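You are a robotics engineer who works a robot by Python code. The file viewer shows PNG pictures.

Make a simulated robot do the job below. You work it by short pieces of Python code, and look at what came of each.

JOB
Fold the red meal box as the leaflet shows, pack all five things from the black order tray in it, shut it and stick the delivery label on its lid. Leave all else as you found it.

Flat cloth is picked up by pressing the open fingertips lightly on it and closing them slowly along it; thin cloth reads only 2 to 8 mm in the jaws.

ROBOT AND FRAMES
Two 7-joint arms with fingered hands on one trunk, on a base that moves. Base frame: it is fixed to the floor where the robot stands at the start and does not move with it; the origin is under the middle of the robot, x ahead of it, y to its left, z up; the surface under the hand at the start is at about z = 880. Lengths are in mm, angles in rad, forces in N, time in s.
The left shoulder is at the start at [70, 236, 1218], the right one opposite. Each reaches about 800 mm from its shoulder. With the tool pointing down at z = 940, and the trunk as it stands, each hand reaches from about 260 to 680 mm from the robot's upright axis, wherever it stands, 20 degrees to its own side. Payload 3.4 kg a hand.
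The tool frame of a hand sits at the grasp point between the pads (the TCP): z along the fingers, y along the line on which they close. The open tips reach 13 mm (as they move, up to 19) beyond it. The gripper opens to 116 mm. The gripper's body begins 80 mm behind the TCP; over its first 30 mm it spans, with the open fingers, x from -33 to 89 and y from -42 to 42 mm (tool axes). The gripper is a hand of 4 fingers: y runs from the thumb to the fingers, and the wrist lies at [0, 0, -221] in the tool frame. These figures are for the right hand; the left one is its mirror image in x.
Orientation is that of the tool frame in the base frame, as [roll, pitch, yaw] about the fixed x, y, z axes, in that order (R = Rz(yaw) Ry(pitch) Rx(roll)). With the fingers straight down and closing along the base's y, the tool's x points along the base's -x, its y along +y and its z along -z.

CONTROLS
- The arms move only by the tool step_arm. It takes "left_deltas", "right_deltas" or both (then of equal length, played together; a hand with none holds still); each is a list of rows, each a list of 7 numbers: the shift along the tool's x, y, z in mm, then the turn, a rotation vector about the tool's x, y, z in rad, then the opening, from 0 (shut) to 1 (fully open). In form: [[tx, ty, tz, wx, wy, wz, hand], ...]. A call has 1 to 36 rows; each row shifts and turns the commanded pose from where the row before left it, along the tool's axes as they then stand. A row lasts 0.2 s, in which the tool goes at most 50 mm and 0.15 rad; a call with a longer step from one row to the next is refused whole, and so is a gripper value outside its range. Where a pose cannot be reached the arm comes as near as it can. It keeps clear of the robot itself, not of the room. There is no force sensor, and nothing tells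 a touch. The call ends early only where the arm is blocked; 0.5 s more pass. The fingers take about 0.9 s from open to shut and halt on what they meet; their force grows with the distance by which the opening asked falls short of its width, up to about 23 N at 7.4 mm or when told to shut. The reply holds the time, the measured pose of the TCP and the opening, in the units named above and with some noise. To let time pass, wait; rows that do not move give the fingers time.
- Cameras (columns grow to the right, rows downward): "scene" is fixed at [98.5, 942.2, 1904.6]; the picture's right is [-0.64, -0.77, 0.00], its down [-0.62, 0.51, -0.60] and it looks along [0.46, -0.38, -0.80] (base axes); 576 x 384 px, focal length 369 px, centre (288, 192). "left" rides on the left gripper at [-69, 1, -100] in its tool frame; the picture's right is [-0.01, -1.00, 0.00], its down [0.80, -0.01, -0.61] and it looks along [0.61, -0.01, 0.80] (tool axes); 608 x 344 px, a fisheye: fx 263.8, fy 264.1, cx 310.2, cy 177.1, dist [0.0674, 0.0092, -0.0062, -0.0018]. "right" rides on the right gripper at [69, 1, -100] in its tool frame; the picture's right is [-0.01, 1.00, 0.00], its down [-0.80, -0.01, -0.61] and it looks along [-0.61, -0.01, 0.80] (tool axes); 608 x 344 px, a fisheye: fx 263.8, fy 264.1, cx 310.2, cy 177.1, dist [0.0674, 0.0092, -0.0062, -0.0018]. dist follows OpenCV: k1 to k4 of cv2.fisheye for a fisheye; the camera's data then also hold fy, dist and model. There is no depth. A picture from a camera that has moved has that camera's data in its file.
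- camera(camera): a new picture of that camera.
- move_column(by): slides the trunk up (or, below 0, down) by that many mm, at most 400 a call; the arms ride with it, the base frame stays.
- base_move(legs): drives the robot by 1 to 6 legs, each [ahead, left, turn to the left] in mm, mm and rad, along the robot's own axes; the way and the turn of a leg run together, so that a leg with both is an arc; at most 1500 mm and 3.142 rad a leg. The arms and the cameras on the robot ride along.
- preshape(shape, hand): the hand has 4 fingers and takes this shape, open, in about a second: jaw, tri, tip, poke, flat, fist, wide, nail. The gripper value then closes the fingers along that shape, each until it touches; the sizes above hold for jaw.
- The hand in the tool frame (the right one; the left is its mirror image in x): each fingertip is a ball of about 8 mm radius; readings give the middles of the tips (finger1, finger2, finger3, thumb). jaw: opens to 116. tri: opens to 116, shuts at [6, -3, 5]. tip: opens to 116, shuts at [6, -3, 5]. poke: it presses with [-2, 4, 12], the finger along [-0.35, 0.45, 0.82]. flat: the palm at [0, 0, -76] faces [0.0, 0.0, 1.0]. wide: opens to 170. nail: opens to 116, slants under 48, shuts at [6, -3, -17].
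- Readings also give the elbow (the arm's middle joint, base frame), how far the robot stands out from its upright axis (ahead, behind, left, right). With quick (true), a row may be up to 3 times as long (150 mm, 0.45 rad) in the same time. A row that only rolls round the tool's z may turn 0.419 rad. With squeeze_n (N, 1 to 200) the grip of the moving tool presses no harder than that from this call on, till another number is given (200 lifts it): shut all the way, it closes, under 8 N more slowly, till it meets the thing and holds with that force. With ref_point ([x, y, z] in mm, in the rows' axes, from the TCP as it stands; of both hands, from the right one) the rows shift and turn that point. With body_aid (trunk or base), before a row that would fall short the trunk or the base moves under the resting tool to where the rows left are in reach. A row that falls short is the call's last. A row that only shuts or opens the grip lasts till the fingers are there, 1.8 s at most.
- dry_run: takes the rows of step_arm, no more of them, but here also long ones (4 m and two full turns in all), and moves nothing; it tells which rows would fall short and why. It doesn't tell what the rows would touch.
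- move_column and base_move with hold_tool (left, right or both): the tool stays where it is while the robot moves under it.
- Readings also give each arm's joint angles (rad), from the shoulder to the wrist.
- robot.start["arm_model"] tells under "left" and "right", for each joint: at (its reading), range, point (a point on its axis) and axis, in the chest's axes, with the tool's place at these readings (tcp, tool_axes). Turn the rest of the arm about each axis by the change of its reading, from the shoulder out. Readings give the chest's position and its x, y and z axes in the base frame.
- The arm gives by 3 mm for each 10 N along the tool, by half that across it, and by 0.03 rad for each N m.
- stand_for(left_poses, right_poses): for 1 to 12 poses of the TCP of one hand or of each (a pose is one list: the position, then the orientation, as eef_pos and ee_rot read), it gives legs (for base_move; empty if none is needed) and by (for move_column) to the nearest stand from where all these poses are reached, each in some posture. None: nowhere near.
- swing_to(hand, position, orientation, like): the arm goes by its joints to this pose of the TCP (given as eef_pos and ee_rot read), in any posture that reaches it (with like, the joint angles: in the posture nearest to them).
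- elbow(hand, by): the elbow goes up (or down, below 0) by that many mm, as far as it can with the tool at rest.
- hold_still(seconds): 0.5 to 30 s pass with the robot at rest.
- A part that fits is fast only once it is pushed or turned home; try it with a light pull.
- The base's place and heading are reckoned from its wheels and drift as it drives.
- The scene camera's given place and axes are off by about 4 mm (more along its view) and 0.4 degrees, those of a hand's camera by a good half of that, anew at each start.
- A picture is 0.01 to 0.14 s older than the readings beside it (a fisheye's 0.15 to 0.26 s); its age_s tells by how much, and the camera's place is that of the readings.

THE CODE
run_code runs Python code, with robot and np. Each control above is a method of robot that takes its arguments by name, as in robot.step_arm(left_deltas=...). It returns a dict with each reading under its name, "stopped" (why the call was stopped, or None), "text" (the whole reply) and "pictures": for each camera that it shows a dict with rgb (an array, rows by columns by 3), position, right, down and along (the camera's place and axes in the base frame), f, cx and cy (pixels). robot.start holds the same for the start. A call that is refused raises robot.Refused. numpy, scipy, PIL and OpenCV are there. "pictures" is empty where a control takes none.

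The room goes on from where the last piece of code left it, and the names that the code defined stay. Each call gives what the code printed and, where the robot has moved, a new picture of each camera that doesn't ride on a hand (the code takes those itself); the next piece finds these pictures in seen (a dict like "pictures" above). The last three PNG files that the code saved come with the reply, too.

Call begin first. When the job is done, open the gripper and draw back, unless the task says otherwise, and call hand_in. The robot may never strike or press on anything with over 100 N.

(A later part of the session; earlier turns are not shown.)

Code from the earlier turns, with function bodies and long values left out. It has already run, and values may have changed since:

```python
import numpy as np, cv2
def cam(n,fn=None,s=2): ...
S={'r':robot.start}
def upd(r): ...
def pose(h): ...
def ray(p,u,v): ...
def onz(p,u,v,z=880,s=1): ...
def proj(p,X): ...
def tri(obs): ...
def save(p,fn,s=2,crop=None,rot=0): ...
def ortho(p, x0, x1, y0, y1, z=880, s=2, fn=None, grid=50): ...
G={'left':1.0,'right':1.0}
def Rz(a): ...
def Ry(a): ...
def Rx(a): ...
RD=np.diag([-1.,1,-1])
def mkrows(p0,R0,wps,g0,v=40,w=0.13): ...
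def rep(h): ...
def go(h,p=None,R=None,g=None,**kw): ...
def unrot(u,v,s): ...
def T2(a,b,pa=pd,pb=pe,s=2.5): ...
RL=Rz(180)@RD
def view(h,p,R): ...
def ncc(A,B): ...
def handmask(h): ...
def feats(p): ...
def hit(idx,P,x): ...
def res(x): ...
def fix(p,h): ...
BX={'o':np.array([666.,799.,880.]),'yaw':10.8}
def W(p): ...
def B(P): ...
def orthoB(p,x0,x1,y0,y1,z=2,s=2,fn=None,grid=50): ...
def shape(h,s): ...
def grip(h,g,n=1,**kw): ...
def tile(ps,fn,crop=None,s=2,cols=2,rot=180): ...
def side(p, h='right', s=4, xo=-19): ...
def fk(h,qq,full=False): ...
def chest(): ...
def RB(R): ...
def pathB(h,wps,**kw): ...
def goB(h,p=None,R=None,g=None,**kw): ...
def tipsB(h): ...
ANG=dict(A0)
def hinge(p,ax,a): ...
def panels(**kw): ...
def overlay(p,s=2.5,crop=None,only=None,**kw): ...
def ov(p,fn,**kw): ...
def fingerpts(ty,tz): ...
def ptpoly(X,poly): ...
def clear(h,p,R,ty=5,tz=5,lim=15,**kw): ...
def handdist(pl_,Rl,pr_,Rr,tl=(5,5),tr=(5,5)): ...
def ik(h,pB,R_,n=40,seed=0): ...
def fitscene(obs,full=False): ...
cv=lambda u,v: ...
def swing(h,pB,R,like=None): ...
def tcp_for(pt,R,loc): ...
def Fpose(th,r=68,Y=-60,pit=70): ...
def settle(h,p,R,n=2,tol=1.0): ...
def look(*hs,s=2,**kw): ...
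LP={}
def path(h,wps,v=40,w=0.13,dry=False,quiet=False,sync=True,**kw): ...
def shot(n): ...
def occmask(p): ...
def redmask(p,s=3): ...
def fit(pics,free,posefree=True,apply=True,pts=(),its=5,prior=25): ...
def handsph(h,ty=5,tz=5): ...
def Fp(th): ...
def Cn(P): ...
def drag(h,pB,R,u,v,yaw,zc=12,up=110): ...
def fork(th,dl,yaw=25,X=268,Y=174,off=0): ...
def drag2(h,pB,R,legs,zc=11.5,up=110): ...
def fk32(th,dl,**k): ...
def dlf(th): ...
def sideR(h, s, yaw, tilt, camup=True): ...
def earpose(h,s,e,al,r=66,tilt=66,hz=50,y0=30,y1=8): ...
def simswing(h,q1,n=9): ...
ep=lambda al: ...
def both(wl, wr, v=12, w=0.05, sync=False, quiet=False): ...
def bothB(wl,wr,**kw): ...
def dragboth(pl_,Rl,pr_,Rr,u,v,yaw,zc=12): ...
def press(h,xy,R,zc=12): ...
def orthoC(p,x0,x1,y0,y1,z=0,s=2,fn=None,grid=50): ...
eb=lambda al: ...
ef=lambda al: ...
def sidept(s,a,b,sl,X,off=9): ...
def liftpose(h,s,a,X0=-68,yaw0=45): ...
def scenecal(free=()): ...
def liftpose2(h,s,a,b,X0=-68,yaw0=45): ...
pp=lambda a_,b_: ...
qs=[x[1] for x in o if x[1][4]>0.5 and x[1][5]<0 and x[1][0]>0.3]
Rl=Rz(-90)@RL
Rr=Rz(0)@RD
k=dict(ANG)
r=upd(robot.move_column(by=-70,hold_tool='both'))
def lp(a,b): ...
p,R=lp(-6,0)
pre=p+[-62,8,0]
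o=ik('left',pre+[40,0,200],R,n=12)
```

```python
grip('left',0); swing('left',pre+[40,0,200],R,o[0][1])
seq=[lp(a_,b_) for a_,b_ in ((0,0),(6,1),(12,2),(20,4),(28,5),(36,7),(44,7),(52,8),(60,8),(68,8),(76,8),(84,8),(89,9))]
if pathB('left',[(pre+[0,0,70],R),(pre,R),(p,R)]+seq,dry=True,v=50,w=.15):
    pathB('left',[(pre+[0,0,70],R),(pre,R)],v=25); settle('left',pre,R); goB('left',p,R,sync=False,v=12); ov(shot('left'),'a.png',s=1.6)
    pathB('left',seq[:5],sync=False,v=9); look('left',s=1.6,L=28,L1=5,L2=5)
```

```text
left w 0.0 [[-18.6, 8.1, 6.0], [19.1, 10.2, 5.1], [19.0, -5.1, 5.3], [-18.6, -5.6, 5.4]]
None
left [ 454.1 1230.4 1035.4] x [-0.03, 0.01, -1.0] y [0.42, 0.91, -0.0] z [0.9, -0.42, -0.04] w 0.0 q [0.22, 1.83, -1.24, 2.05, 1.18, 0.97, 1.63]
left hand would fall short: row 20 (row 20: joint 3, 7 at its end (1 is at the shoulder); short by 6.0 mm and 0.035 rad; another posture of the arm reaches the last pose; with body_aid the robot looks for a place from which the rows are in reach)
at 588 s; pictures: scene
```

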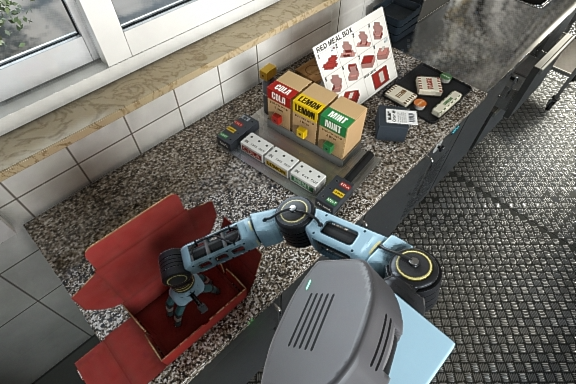

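```python
def lp(a,b):
    c=sidept(1,a,b,np.interp(a,[0,50],[66,58]),np.interp(a,[10,60],[-52,-42]),10)
    R=sideR('left',1,np.interp(a,[15,70],[62,35]),np.interp(a+2*b,[0,70,125],[88,82,62]))
    return tcp_for(c,R,[-19,0,5]),R
seq=[lp(a_,b_) for a_,b_ in ((0,0),(6,1),(12,2),(20,4),(28,5),(36,7),(44,7),(52,8),(60,8),(68,8),(76,8),(84,8),(89,9),(90,13),(90,17))]
if pathB('left',[(pre+[0,0,70],R),(pre,R),(p,R)]+seq,dry=True,v=50,w=.15):
    pathB('left',[(pre+[0,0,70],R),(pre,R)],v=25); settle('left',pre,R); goB('left',p,R,sync=False,v=12); ov(shot('left'),'a.png',s=1.6)
    pathB('left',seq[:5],sync=False,v=9); look('left',s=1.6,L=28,L1=5,L2=5)
```

```text
every row is in reach
left atB [-118.4  295.5  -44.6] errB [ 0.6  1.2 -0.7] rot 0.6 w 0.0
left atB [-58.2 286.3 -46.2] errB [-1.2 -0.  -2.3] rot 0.2 w 0.0
left atB [-57.  267.5  52.7] errB [-3.1 -0.1 -0.7] rot 0.3 w 0.0
at 599 s; pictures: scene, a.png, left.png
```

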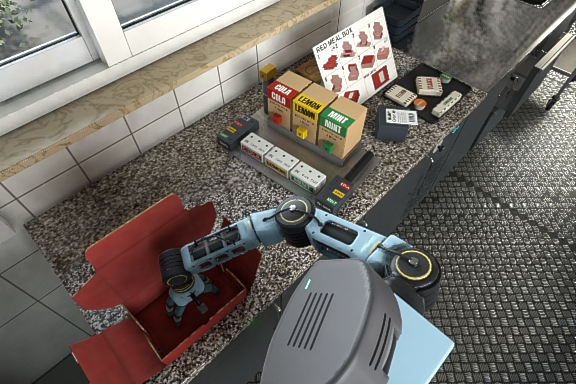

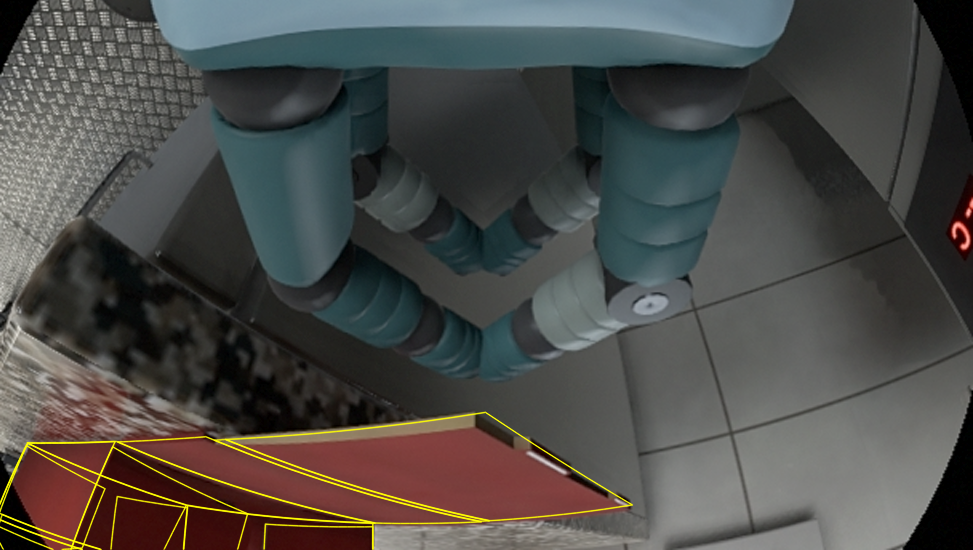

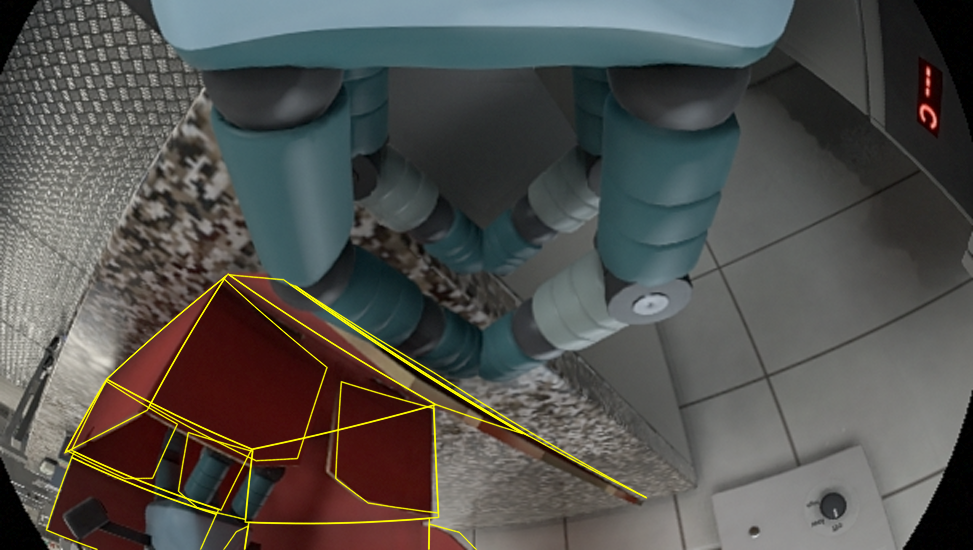

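```python
pathB('left',seq[5:],sync=False,v=9)
ANG.update(L=90,L1=17,L2=17); q1=shot('left'); fit([q1,shot('scene')],['L','L1','L2'],its=7,prior=8,apply=False); ov(q1,'a.png',s=1.6)
pathB('left',[lp(a_,b_) for a_,b_ in ((90,10),(80,7),(70,5),(60,3),(50,1))],sync=False,v=12)
pathB('left',[([-50,285,100],None),([-40,310,175],None,1)],sync=False)
upd(robot.hold_still(seconds=.5))
ANG.update(L=60,L1=3,L2=3); fit([shot('left'),shot('scene'),shot('right')],['L','L1','L2','R','lid'],its=7,prior=8); look('scene','left',s=1.6); rep('left')
```

```text
left atB [-51.1 118.2 124.5] errB [-1.5  0.4 -1.7] rot 0.5 w 0.0
fit d [ 2.3 -3.1  0.7] {'L': '92.7±0.4', 'L1': '17.0±7.8', 'L2': '17.0±8.0'} n [75, 184] med 0.92
left atB [-52.2 236.5  87.9] errB [-3.2 -0.7 -0.5] rot 0.2 w 0.0
left atB [-43.7 307.7 174.8] errB [-3.7 -2.3 -0.2] rot 0.2 w 115.5
fit d [ 3.2 -3.4  0.7] {'L': '58.1±0.5', 'L1': '3.6±5.2', 'L2': '5.6±5.1', 'R': '61.1±0.5', 'lid': '5.0±0.2'} n [72, 229, 29] med 0.76
left [ 488.7 1245.5 1054.5] x [-0.08, 0.08, -0.99] y [0.67, 0.74, 0.0] z [0.74, -0.66, -0.11] w 115.5 q [1.51, 1.74, -2.11, 1.75, 0.3, 0.86, 2.45]
at 612 s; pictures: scene, a.png, s.png, left.png
```

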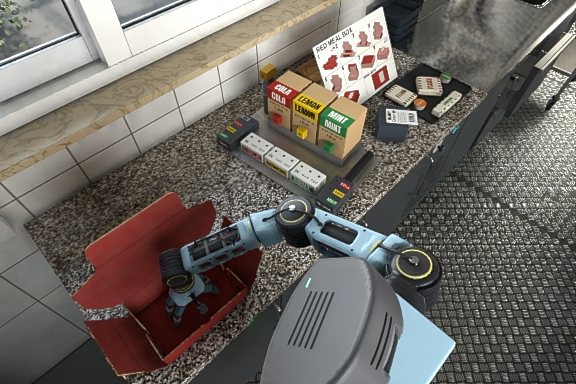

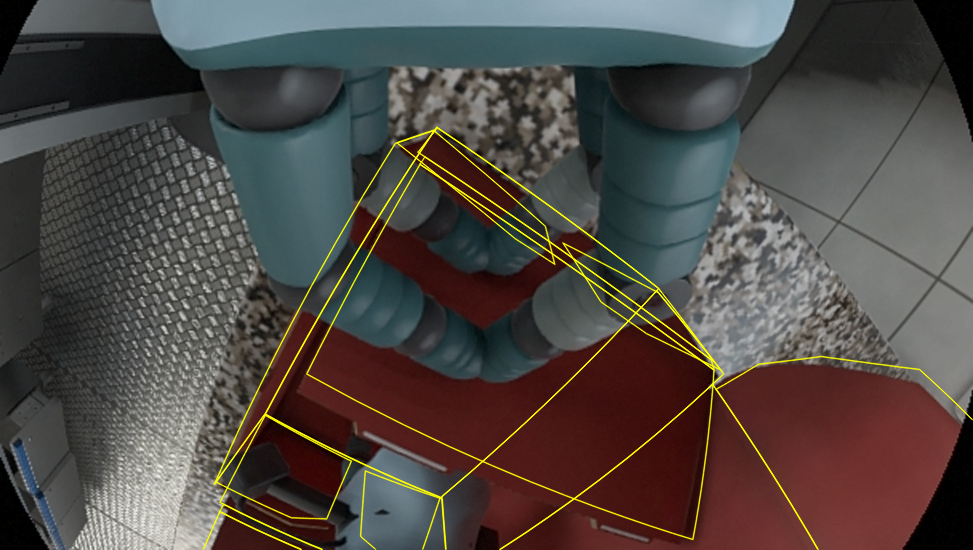

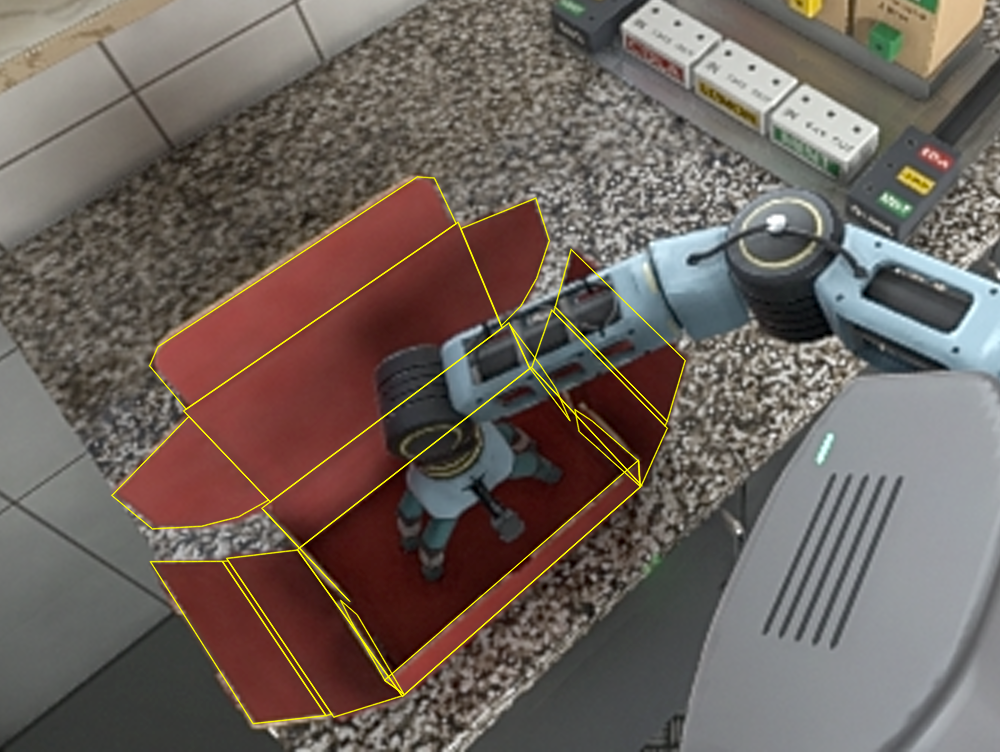

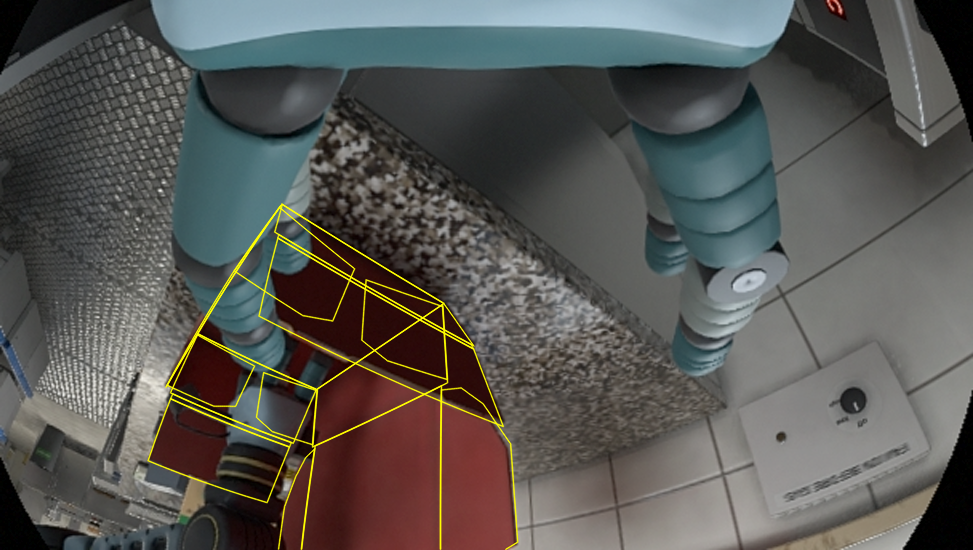

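```python
def rollpose(h,s,a,b,X=-6,sl=55,tau=None,d=None,wo=10.5):
    P=sidept(s,a,b,sl,X,9.5); w_,z_=s*P[1]-133,P[2]
    if tau is None:
        O=np.array([wo,np.interp(b,[45,60,75,90],[52,42,31,z_])]); dv=O-np.array([w_,z_]); d=np.linalg.norm(dv); tau=np.degrees(np.arctan2(-dv[1],dv[0]))
    R=Rx(-s*tau)@(RL if h=='left' else RD); inner=np.array([0,-s*np.cos(np.radians(tau)),np.sin(np.radians(tau))])
    return P-inner*d/2-5*R[:,2],R,float(np.clip((d-16)/116,0,1))
RS=[(48,3,80,32),(60,4,78,32),(68,6,74,36),(76,7,69,44),(84,8,63,54),(90,10,57,66),(90,16,52,78),(90,23,47,88),(90,30,41,92),(90,37,35,90),(90,45,None,None),(90,51,None,None),(90,57,None,None),(90,63,None,None),(90,69,None,None),(90,75,None,None),(90,81,None,None),(90,86,None,None)]
def rollseq(h,s,**k): return [rollpose(h,s,a_,b_,tau=t_,d=d_,**k) for a_,b_,t_,d_ in RS]
k=dict(ANG)
for (a_,b_,_,_),(p,R,g) in zip(RS,rollseq('left',1)):
    ANG.update(L=max(a_,60),L1=b_,L2=b_); print(a_,b_,p,'tau %.0f g %.2f'%(np.degrees(np.arccos(-R[2,2])),g),clear('left',p,R,8+58*g,5,lim=10),'hd %.0f'%handdist(p,R,[0,-42,15],RD,(8+58*g,5),(51,5)))
ANG.update(k); sq=rollseq('left',1)
for i in(0,10,17): ik('left',sq[i][0],sq[i][1],n=8); print()
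```

```text
48 3 [ -6.  238.3  89.3] tau 80 g 0.14  hd 205
60 4 [ -6.  213.5 108.7] tau 78 g 0.14 L2 1t hd 184
68 6 [ -6.  193.4 117.8] tau 74 g 0.17 L2 1t hd 167
76 7 [ -6.  175.2 121.1] tau 69 g 0.24 L2 1t hd 152
84 8 [ -6.  157.7 120.9] tau 63 g 0.33 L2 1t hd 134
90 10 [ -6.  144.2 117.2] tau 57 g 0.43 L2 1t hd 115
90 16 [ -6.  138.1 111.1] tau 52 g 0.53 L2 1t hd 103
90 23 [ -6.  131.2 103.1] tau 47 g 0.62 L2 1t hd 90
90 30 [ -6.  124.9  95.8] tau 41 g 0.66 L2 1t hd 79
90 37 [ -6.  118.6  88.6] tau 35 g 0.64 L2 1t hd 65
90 45 [ -6.  111.1  77.7] tau 31 g 0.57 FL 9t, L 2t, L2 1t hd 52
90 51 [ -6.  110.   69.9] tau 26 g 0.55 FL 9t, L 2t, L2 1t hd 46
90 57 [ -6.  110.2  62. ] tau 21 g 0.51 FL 9t, L 2t, L2 1t hd 44
90 63 [ -6.  111.7  54.3] tau 16 g 0.46 FL 9t, L 2t, L2 1t hd 47
90 69 [ -6.  114.4  46.9] tau 12 g 0.40 FL 9t, L 2t, L2 1t hd 49
90 75 [ -6.  118.1  40.2] tau 9 g 0.32 FL 9t, L 2t, L2 1t hd 51
90 81 [ -6.  122.1  37. ] tau 1 g 0.23 FL 9t, L 2t, L2 1t hd 47
90 86 [ -6.  126.4  33.5] tau 1 g 0.16 FL 7t, BL 5t, L 2t, L2 1t hd 51
  margin 0.29 [0.94, 0.84, -1.36, 0.63, -0.31, 1.72, 1.04] elbowB [-257.7  359.1  270. ]
  margin 0.16 [0.68, 0.69, -0.46, 0.64, 2.15, -1.85, -1.92] elbowB [-267.9  338.4  230.4]
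  margin 0.05 [1.26, 0.79, -2.25, 0.63, -2.81, -1.72, -2.3] elbowB [-232.3  352.6  303.8]

  margin 0.87 [1.17, 0.97, -1.4, 1.64, -1.32, 1.12, 2.07] elbowB [-261.7  384.3  319.2]
  margin 0.78 [0.96, 0.94, -1.13, 1.64, 1.69, -1.23, -1.05] elbowB [-269.3  378.8  289.7]
  margin 0.58 [0.68, 0.8, -0.73, 1.64, 1.48, -1.43, -1.05] elbowB [-280.5  356.8  239.7]

  margin 0.62 [1.28, 0.73, -1.59, 1.63, 1.33, -1.39, -0.67] elbowB [-212.   336.3  321. ]
  margin 0.52 [1.31, 0.73, -1.63, 1.63, -1.79, 1.37, 2.48] elbowB [-210.5  336.1  325.9]
  margin 0.03 [0.4, -0.34, 0.12, 1.63, 2.73, 1.98, 1.4] elbowB [-292.8   86.1  157.3]
  margin 0.00 [0.39, -0.25, 0.04, 1.63, -0.3, -2.01, -1.66] elbowB [-292.4  107.   150.7]
at 612 s; pictures: none, as the robot has not moved
```

```python
goB('right',B(pose('right')[0])+[0,0,18],sync=True,v=15,quiet=True)
r=upd(robot.move_column(by=-50,hold_tool='both')); print(r['stopped'],Cn(chest()[0]))
goB('right',[0,-42,32],RD,.75,quiet=True); press('right',[0,-42],RD,10.5)
p,R,g=sq[0]
wps=[([-30,285,185],None,g),([-10,275,170],R),(p+[0,25,10],R)]
if pathB('left',wps+[sq[i] for i in (0,2,4,6,8,10,12,14,17)],dry=True,v=50,w=.15):
    pathB('left',wps,v=30); settle('left',wps[-1][0],R); goB('left',p,R,sync=False,v=12); rep('left'); look('left','scene',s=1.6)
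```

```text
None [-337.9 -284.5  331.3]
right atB [ -0.7 -42.3  14.5] errB [-0.7 -0.3  4. ] rot 0.2 w 84.8
every row is in reach
left atB [ -5.6 263.3  97.7] errB [ 0.4 -0.1 -1.6] rot 0.3 w 15.9
left atB [ -6.3 237.6  89.8] errB [-0.3 -0.8  0.5] rot 0.1 w 15.9
left [ 530.6 1174.1  969.8] x [1.0, 0.06, 0.0] y [0.01, -0.17, 0.98] z [0.06, -0.98, -0.17] w 15.9 q [1.28, 1.0, -1.9, 0.91, 0.02, 1.61, 1.01]
at 627 s; pictures: scene, left.png, s.png
```

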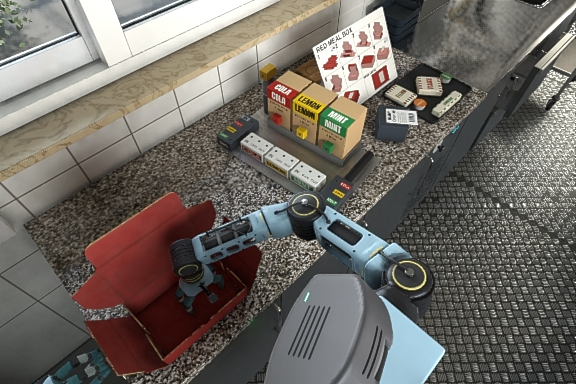

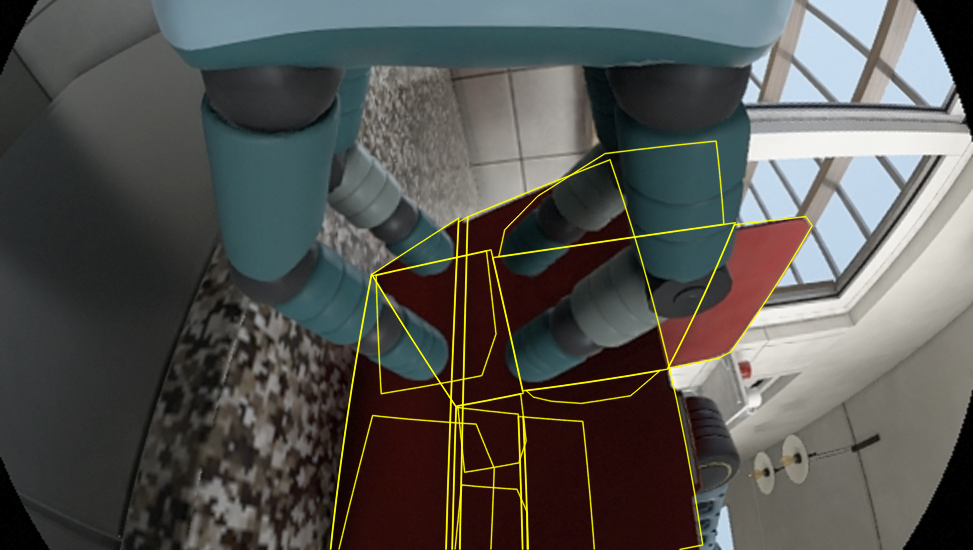

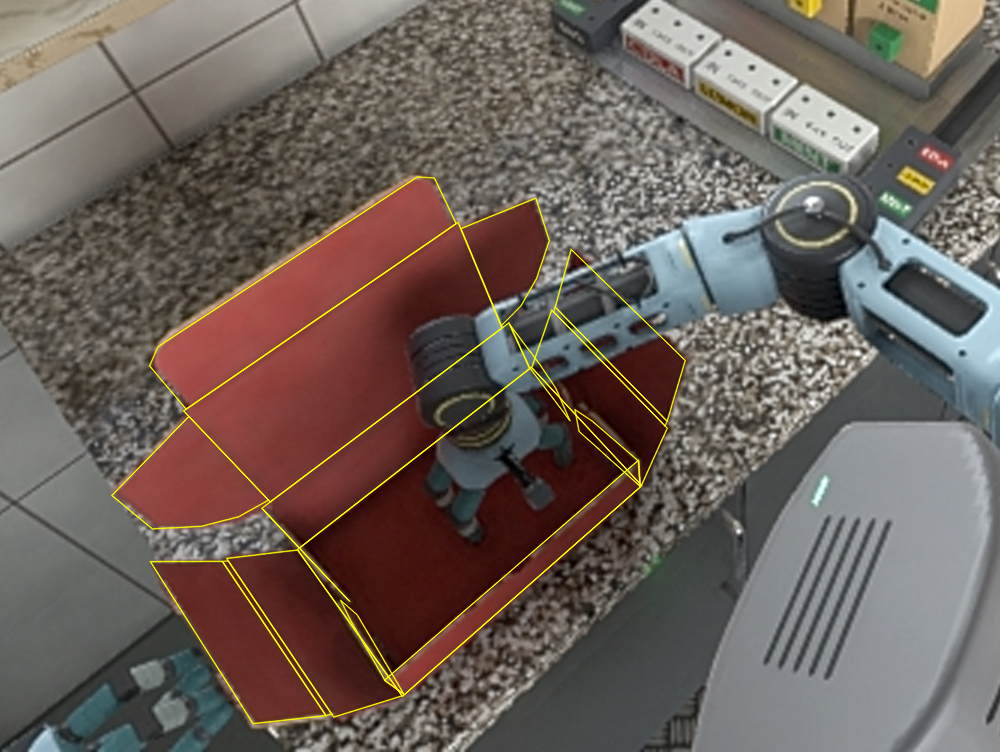

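```python
pathB('left',sq[1:8],sync=False,v=14,w=.15)
pathB('left',sq[8:11],sync=False,v=14,w=.15); print(S['r']['left_fingertips'])
ANG.update(L=90,L1=45,L2=45); look('left','scene','right',s=1.6)
```

```text
left atB [ -6.7 132.3 105.5] errB [-0.7  1.2  2.4] rot 0.4 w 72.9
left atB [ -6.2 115.3  79.7] errB [-0.2  4.2  2. ] rot 0.4 w 48.4
[[-18.7, 28.5, 4.2], [18.4, 27.8, 4.0], [18.9, -33.7, 5.0], [-19.3, -33.8, 3.7]]
at 632 s; pictures: scene, left.png, s.png, right.png
```

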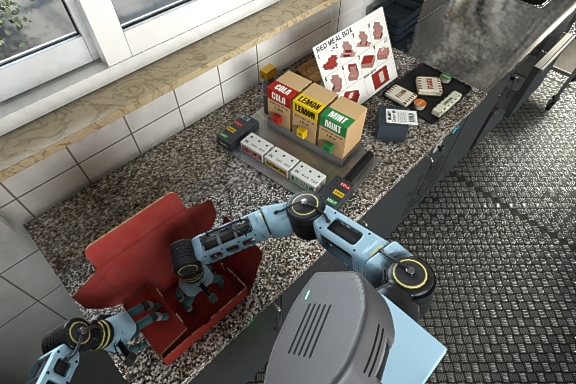

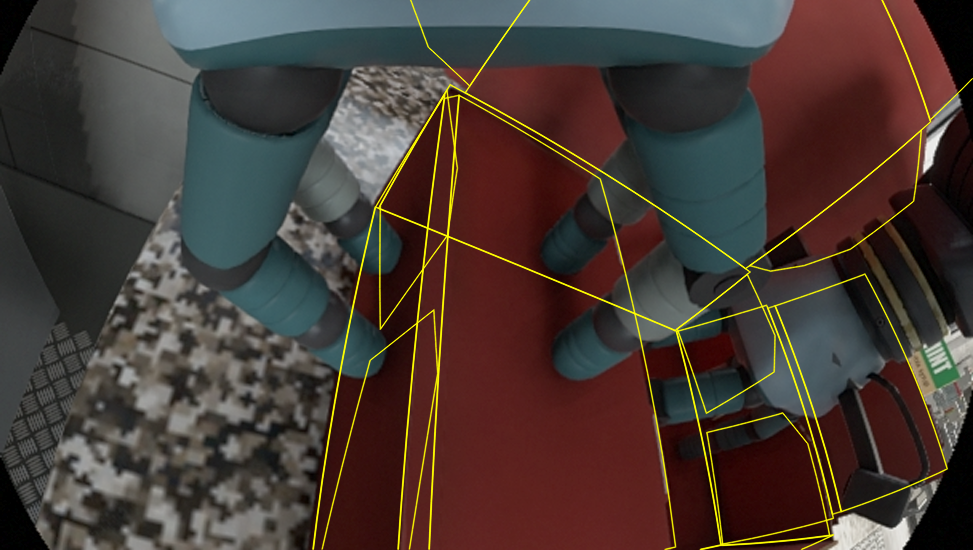

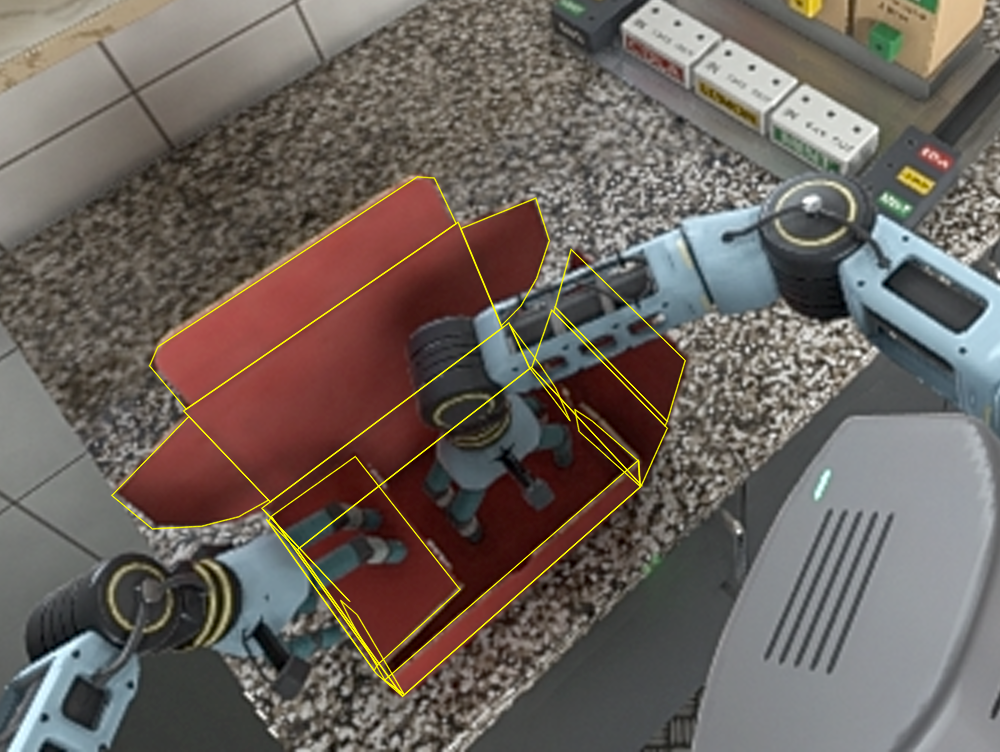

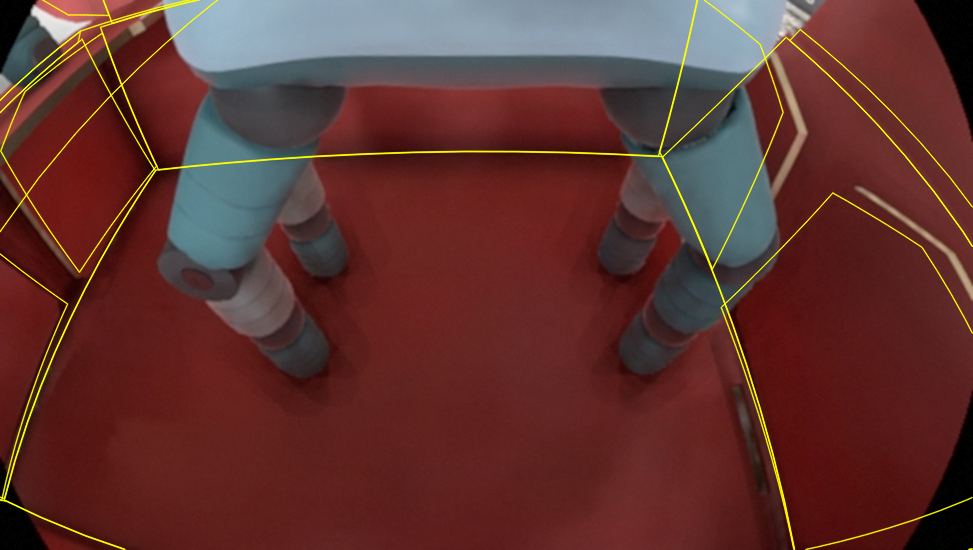

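```python
r=upd(robot.hold_still(seconds=1)); print(r['left_width'],r['left_fingertips'],B(pose('left')[0]),G['left']); print(tipsB('left'))
save(shot('scene'),'a.png',7,(90,270,230,384))
```

```text
66.9 [[-18.3, 41.2, 5.1], [18.7, 41.0, 4.9], [19.3, -41.0, 4.7], [-18.9, -41.6, 4.9]] [ -7.2 111.5  78.8] 0.570517634258013
[[-25.4  73.7  96.1]
 [ 11.6  74.1  96.2]
 [ 12.  144.   53.3]
 [-26.2 144.3  52.8]]
at 633 s; pictures: scene, a.png
```

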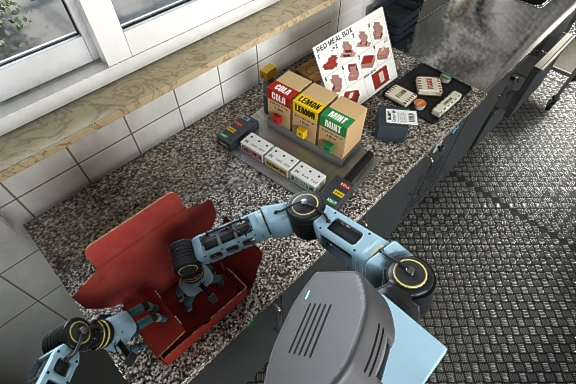

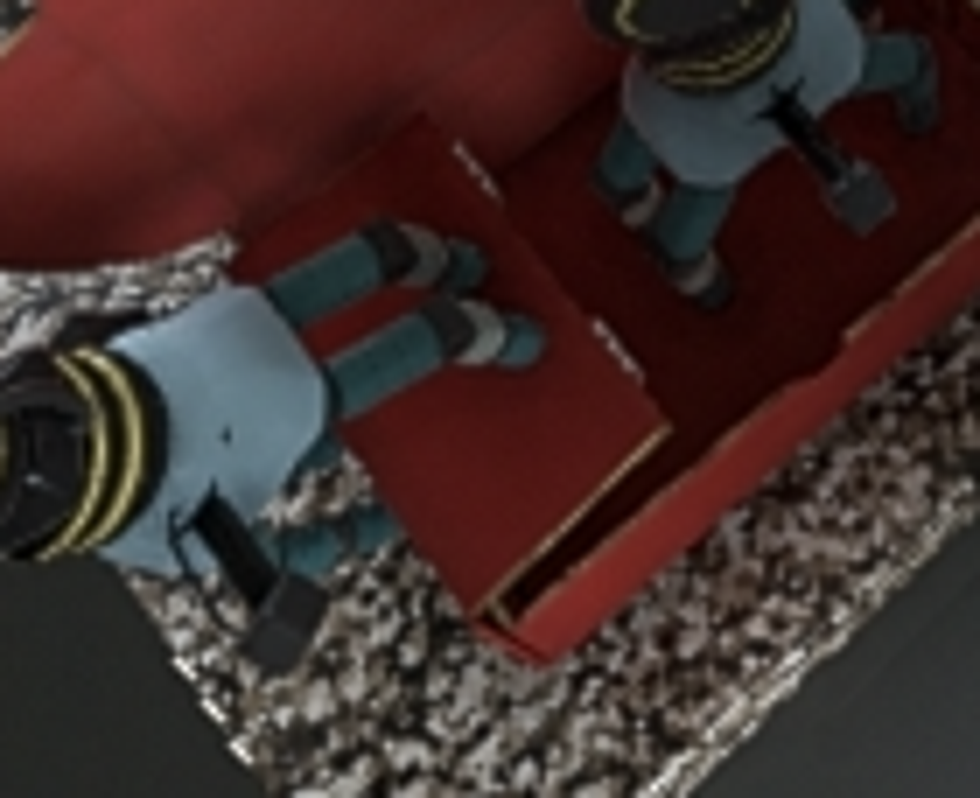

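```python
sq=rollseq('left',1,wo=12.5)
for i in (11,12,13,14,15):
    pathB('left',[sq[i]],sync=False,v=14,w=.15); r=upd(robot.hold_still(seconds=.6)); print('   w',r['left_width'],'cmd %.0f'%(116*sq[i][2]),np.round(tipsB('left')[:,1:],0).tolist())
ANG.update(L=88,L1=75,L2=75); look('left','right',s=1.6); save(shot('scene'),'a.png',7,(90,270,230,384))
```

```text
left atB [ -5.5 112.   72.7] errB [0.5 1.1 2.8] rot 0.4 w 65.2
   w 65.2 cmd 65 [[73.0, 86.0], [73.0, 86.0], [147.0, 51.0], [147.0, 50.0]]
left atB [ -5.8 112.5  64.6] errB [0.2 1.3 2.6] rot 0.2 w 60.5
   w 62.1 cmd 61 [[73.0, 74.0], [73.0, 74.0], [148.0, 47.0], [146.0, 47.0]]
left atB [ -5.9 114.2  57.1] errB [0.1 1.5 2.8] rot 0.4 w 53.9
   w 55.9 cmd 55 [[78.0, 63.0], [77.0, 63.0], [148.0, 43.0], [147.0, 42.0]]
left atB [ -6.  115.6  49.8] errB [-0.   0.3  2.9] rot 0.3 w 47.6
   w 47.9 cmd 48 [[82.0, 51.0], [82.0, 52.0], [146.0, 38.0], [147.0, 38.0]]
left atB [ -6.9 118.1  43.2] errB [-0.9 -0.9  3. ] rot 0.3 w 36.2
   w 38.2 cmd 39 [[90.0, 43.0], [90.0, 44.0], [145.0, 34.0], [144.0, 34.0]]
at 641 s; pictures: scene, left.png, right.png, a.png
```

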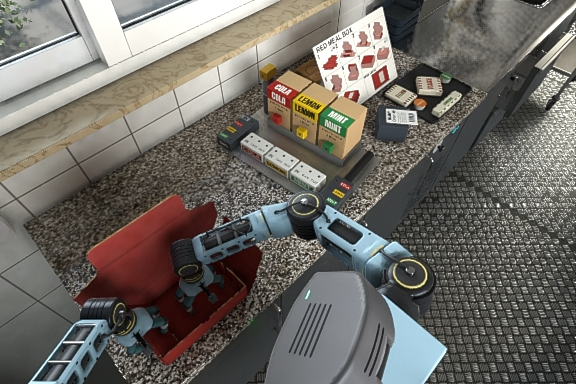

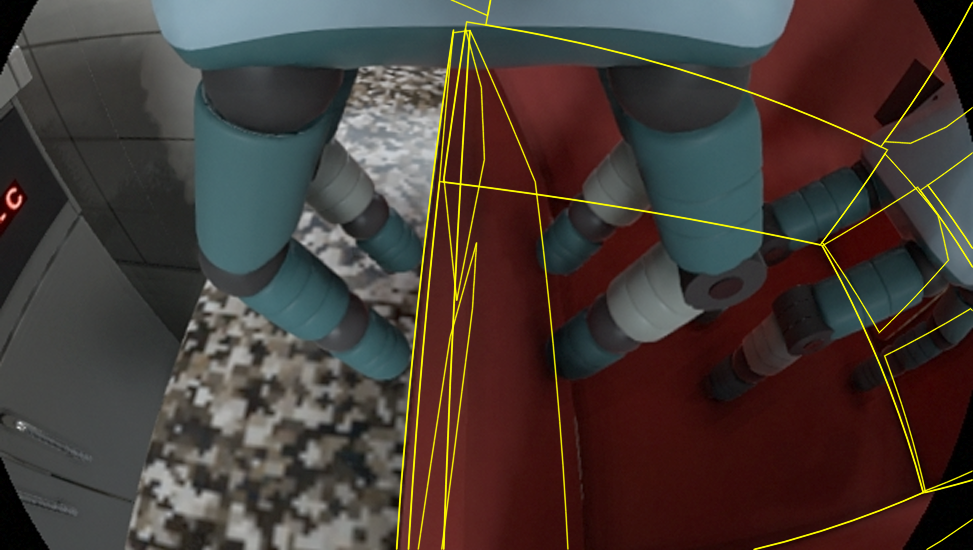

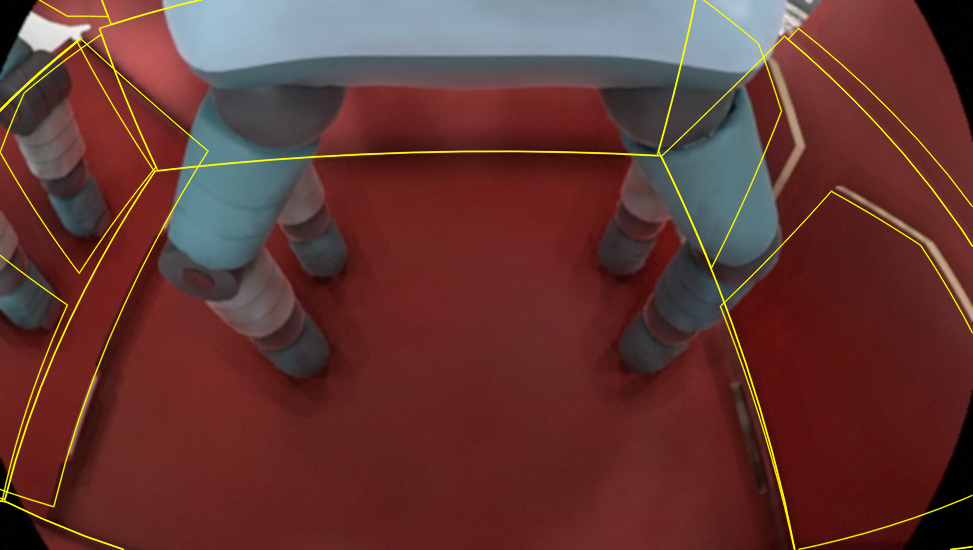

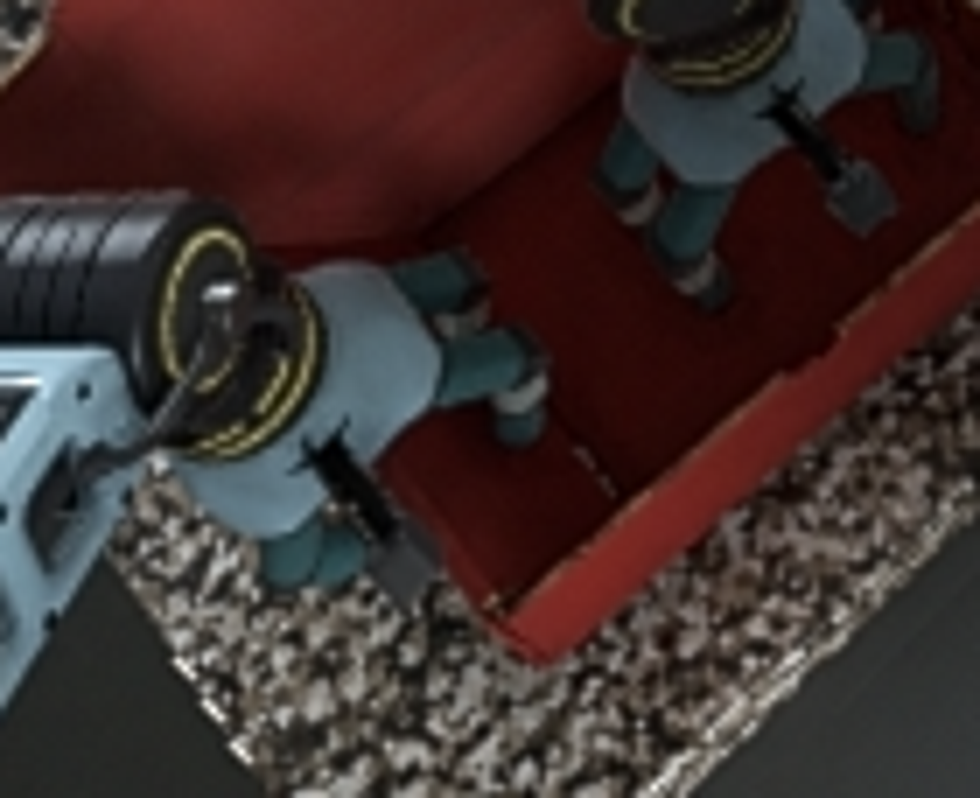

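```python
for i in (16,17):
    pathB('left',[sq[i]],sync=False,v=14,w=.15); r=upd(robot.hold_still(seconds=.6)); print('   w',r['left_width'],'cmd %.0f'%(116*sq[i][2]),np.round(tipsB('left')[:,1:],0).tolist())
pathB('left',[([-6,129.5,28],RL,.08)],sync=False,v=14); r=upd(robot.hold_still(seconds=.6)); print('   w',r['left_width'],np.round(tipsB('left')[:,1:],0).tolist())
grip('left',0); r=upd(robot.hold_still(seconds=.6)); print('   w',r['left_width'],np.round(tipsB('left')[:,1:],0).tolist())
ANG.update(L=90,L1=90,L2=90,F=89,Bk=89,FL=90,BL=90); look('left','right',s=1.6)
```

```text
left atB [ -6.1 123.8  39.4] errB [-0.1  0.7  2.4] rot 0.5 w 28.8
   w 29.9 cmd 29 [[100.0, 36.0], [100.0, 35.0], [145.0, 35.0], [147.0, 35.0]]
left atB [ -6.3 126.3  36.4] errB [-0.3 -1.1  2.9] rot 0.4 w 22.3
   w 23.5 cmd 20 [[112.0, 34.0], [113.0, 35.0], [141.0, 35.0], [141.0, 36.0]]
left atB [ -5.9 129.3  33.3] errB [ 0.1 -0.2  5.3] rot 0.3 w 19.3
   w 18.9 [[119.0, 33.0], [119.0, 31.0], [138.0, 32.0], [139.0, 33.0]]
left w 18.9 [[-18.8, 10.1, 0.4], [18.8, 10.2, 2.3], [19.3, -8.6, 0.8], [-18.7, -9.8, 0.3]]
   w 18.9 [[119.0, 33.0], [119.0, 31.0], [138.0, 32.0], [139.0, 33.0]]
at 646 s; pictures: scene, left.png, right.png
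```

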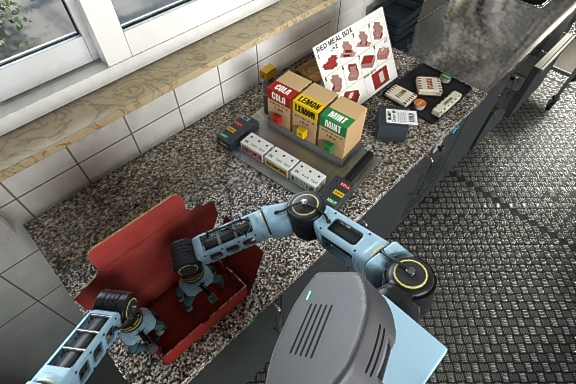

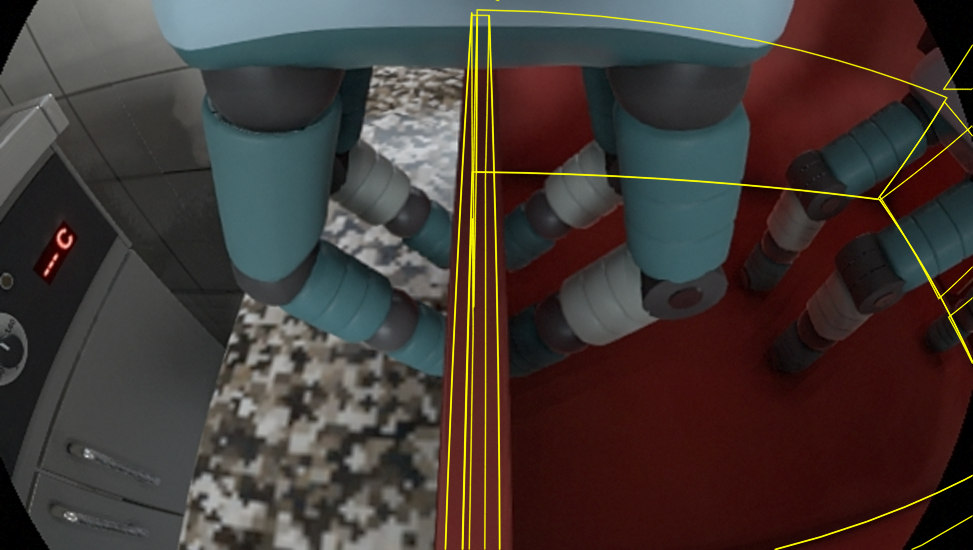

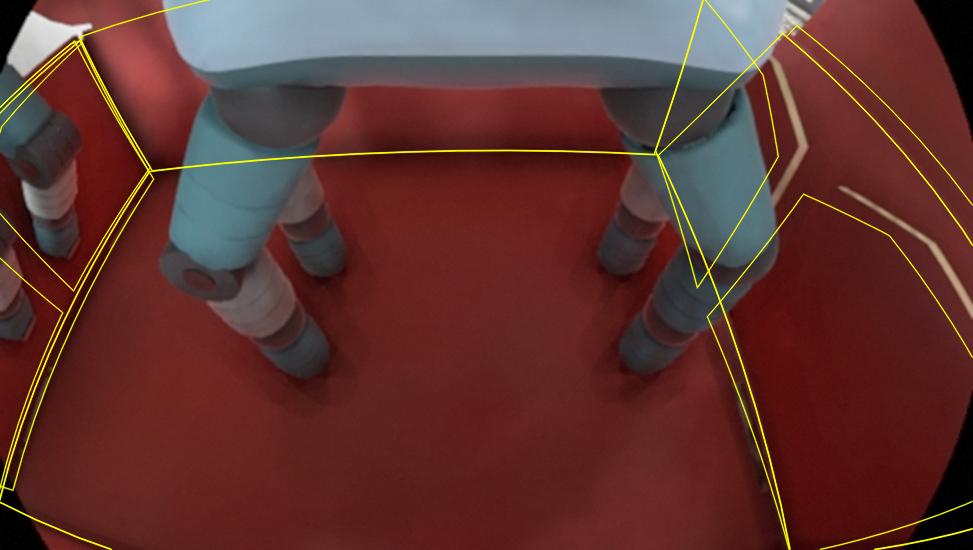

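```python
grip('left',.45,3); upd(robot.hold_still(seconds=1))
look('left','right',s=1.6); save(LP['right'],'a.png',4,(400,60,608,344),180)
```

```text
left w 51.3 [[-19.0, 33.6, 3.9], [19.8, 33.7, 4.3], [18.7, -33.9, 4.6], [-19.0, -34.3, 5.2]]
at 649 s; pictures: scene, left.png, right.png, a.png
```

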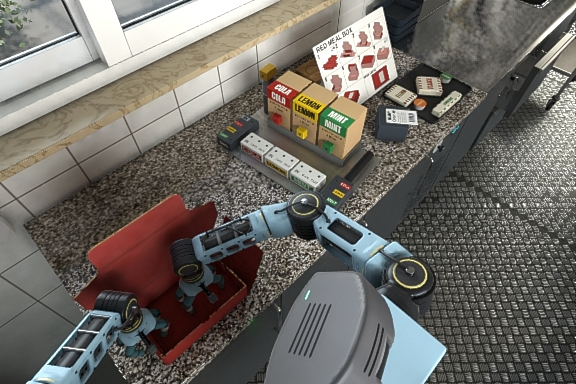

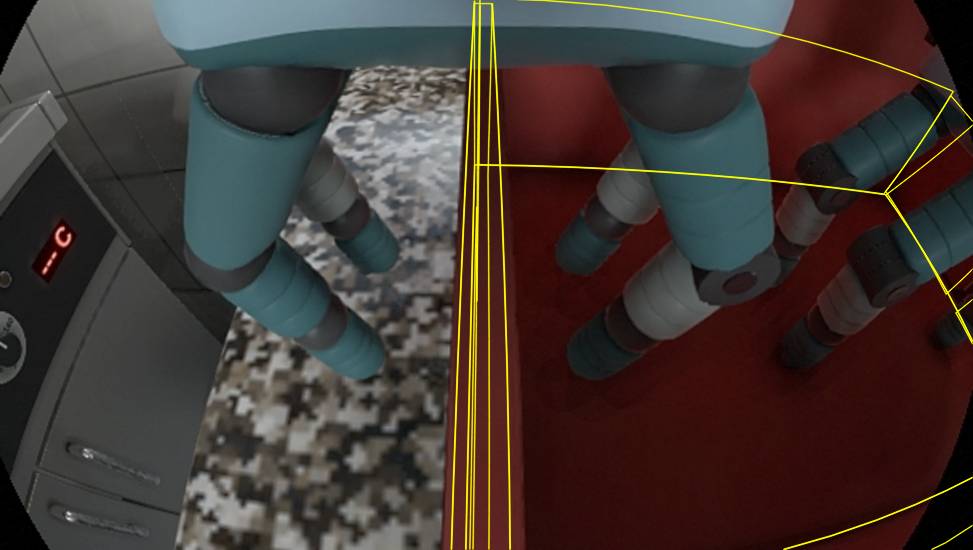

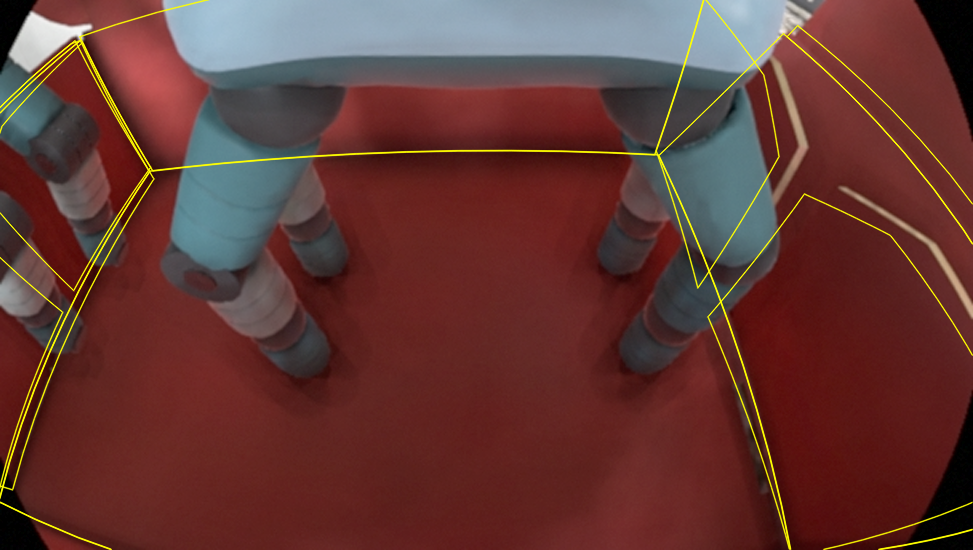

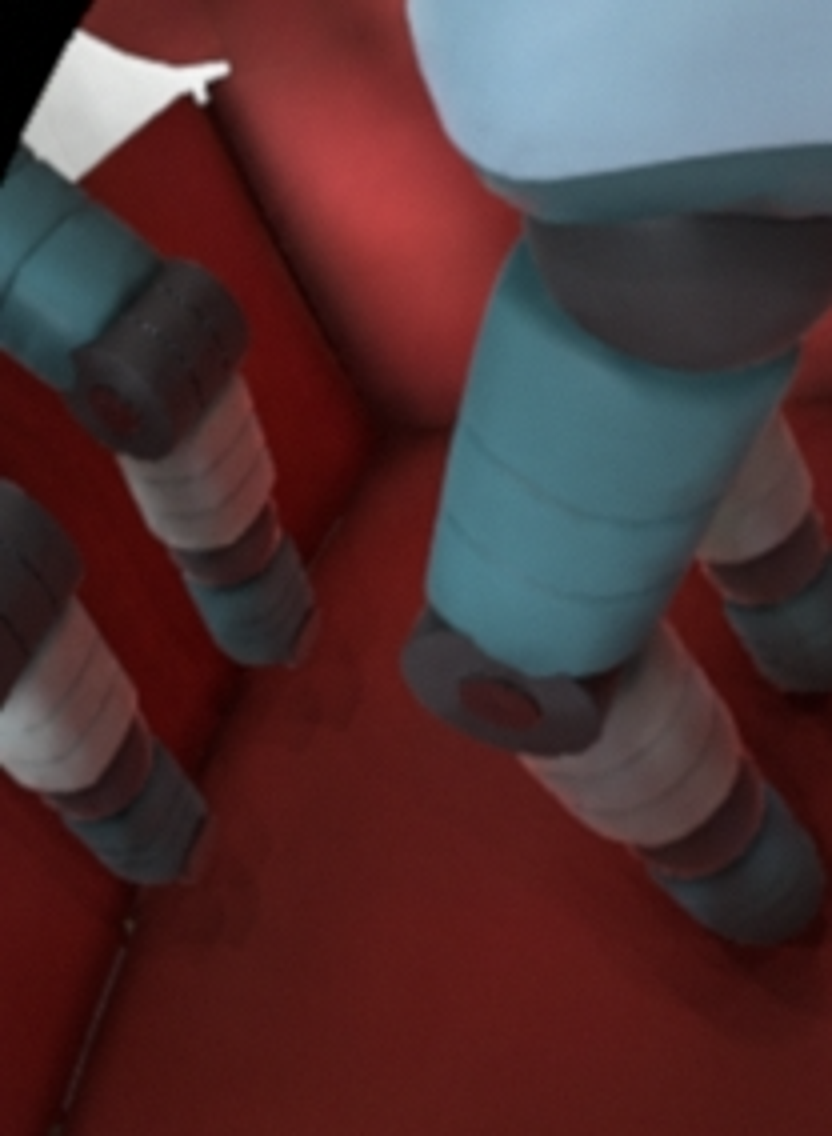

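```python
goB('left',[-6,130,135],RL,sync=False,v=25,quiet=True)
goB('right',[0,-42,45],sync=False,v=15,quiet=True)
pathB('right',[([-5,-42,130],None,1),([-15,-60,210],RD),([-30,-240,230],Rz(75)@Ry(20)@RD)],quiet=True)
pathB('left',[([-15,90,150],Rz(-80)@RL,1)],quiet=True); upd(robot.hold_still(seconds=.5))
fit([shot('left'),shot('right'),shot('scene')],['F','Bk','lid','R','R2'],its=7,prior=6); look('left','right',s=2)
```

```text
fit d [-2.3 -0.6 -0. ] {'F': '84.7±0.4', 'Bk': '85.4±0.4', 'lid': '2.0±0.5', 'R': '61.1±0.3', 'R2': '1.9±0.6'} n [89, 90, 150] med 0.51
at 661 s; pictures: scene, left.png, right.png
```

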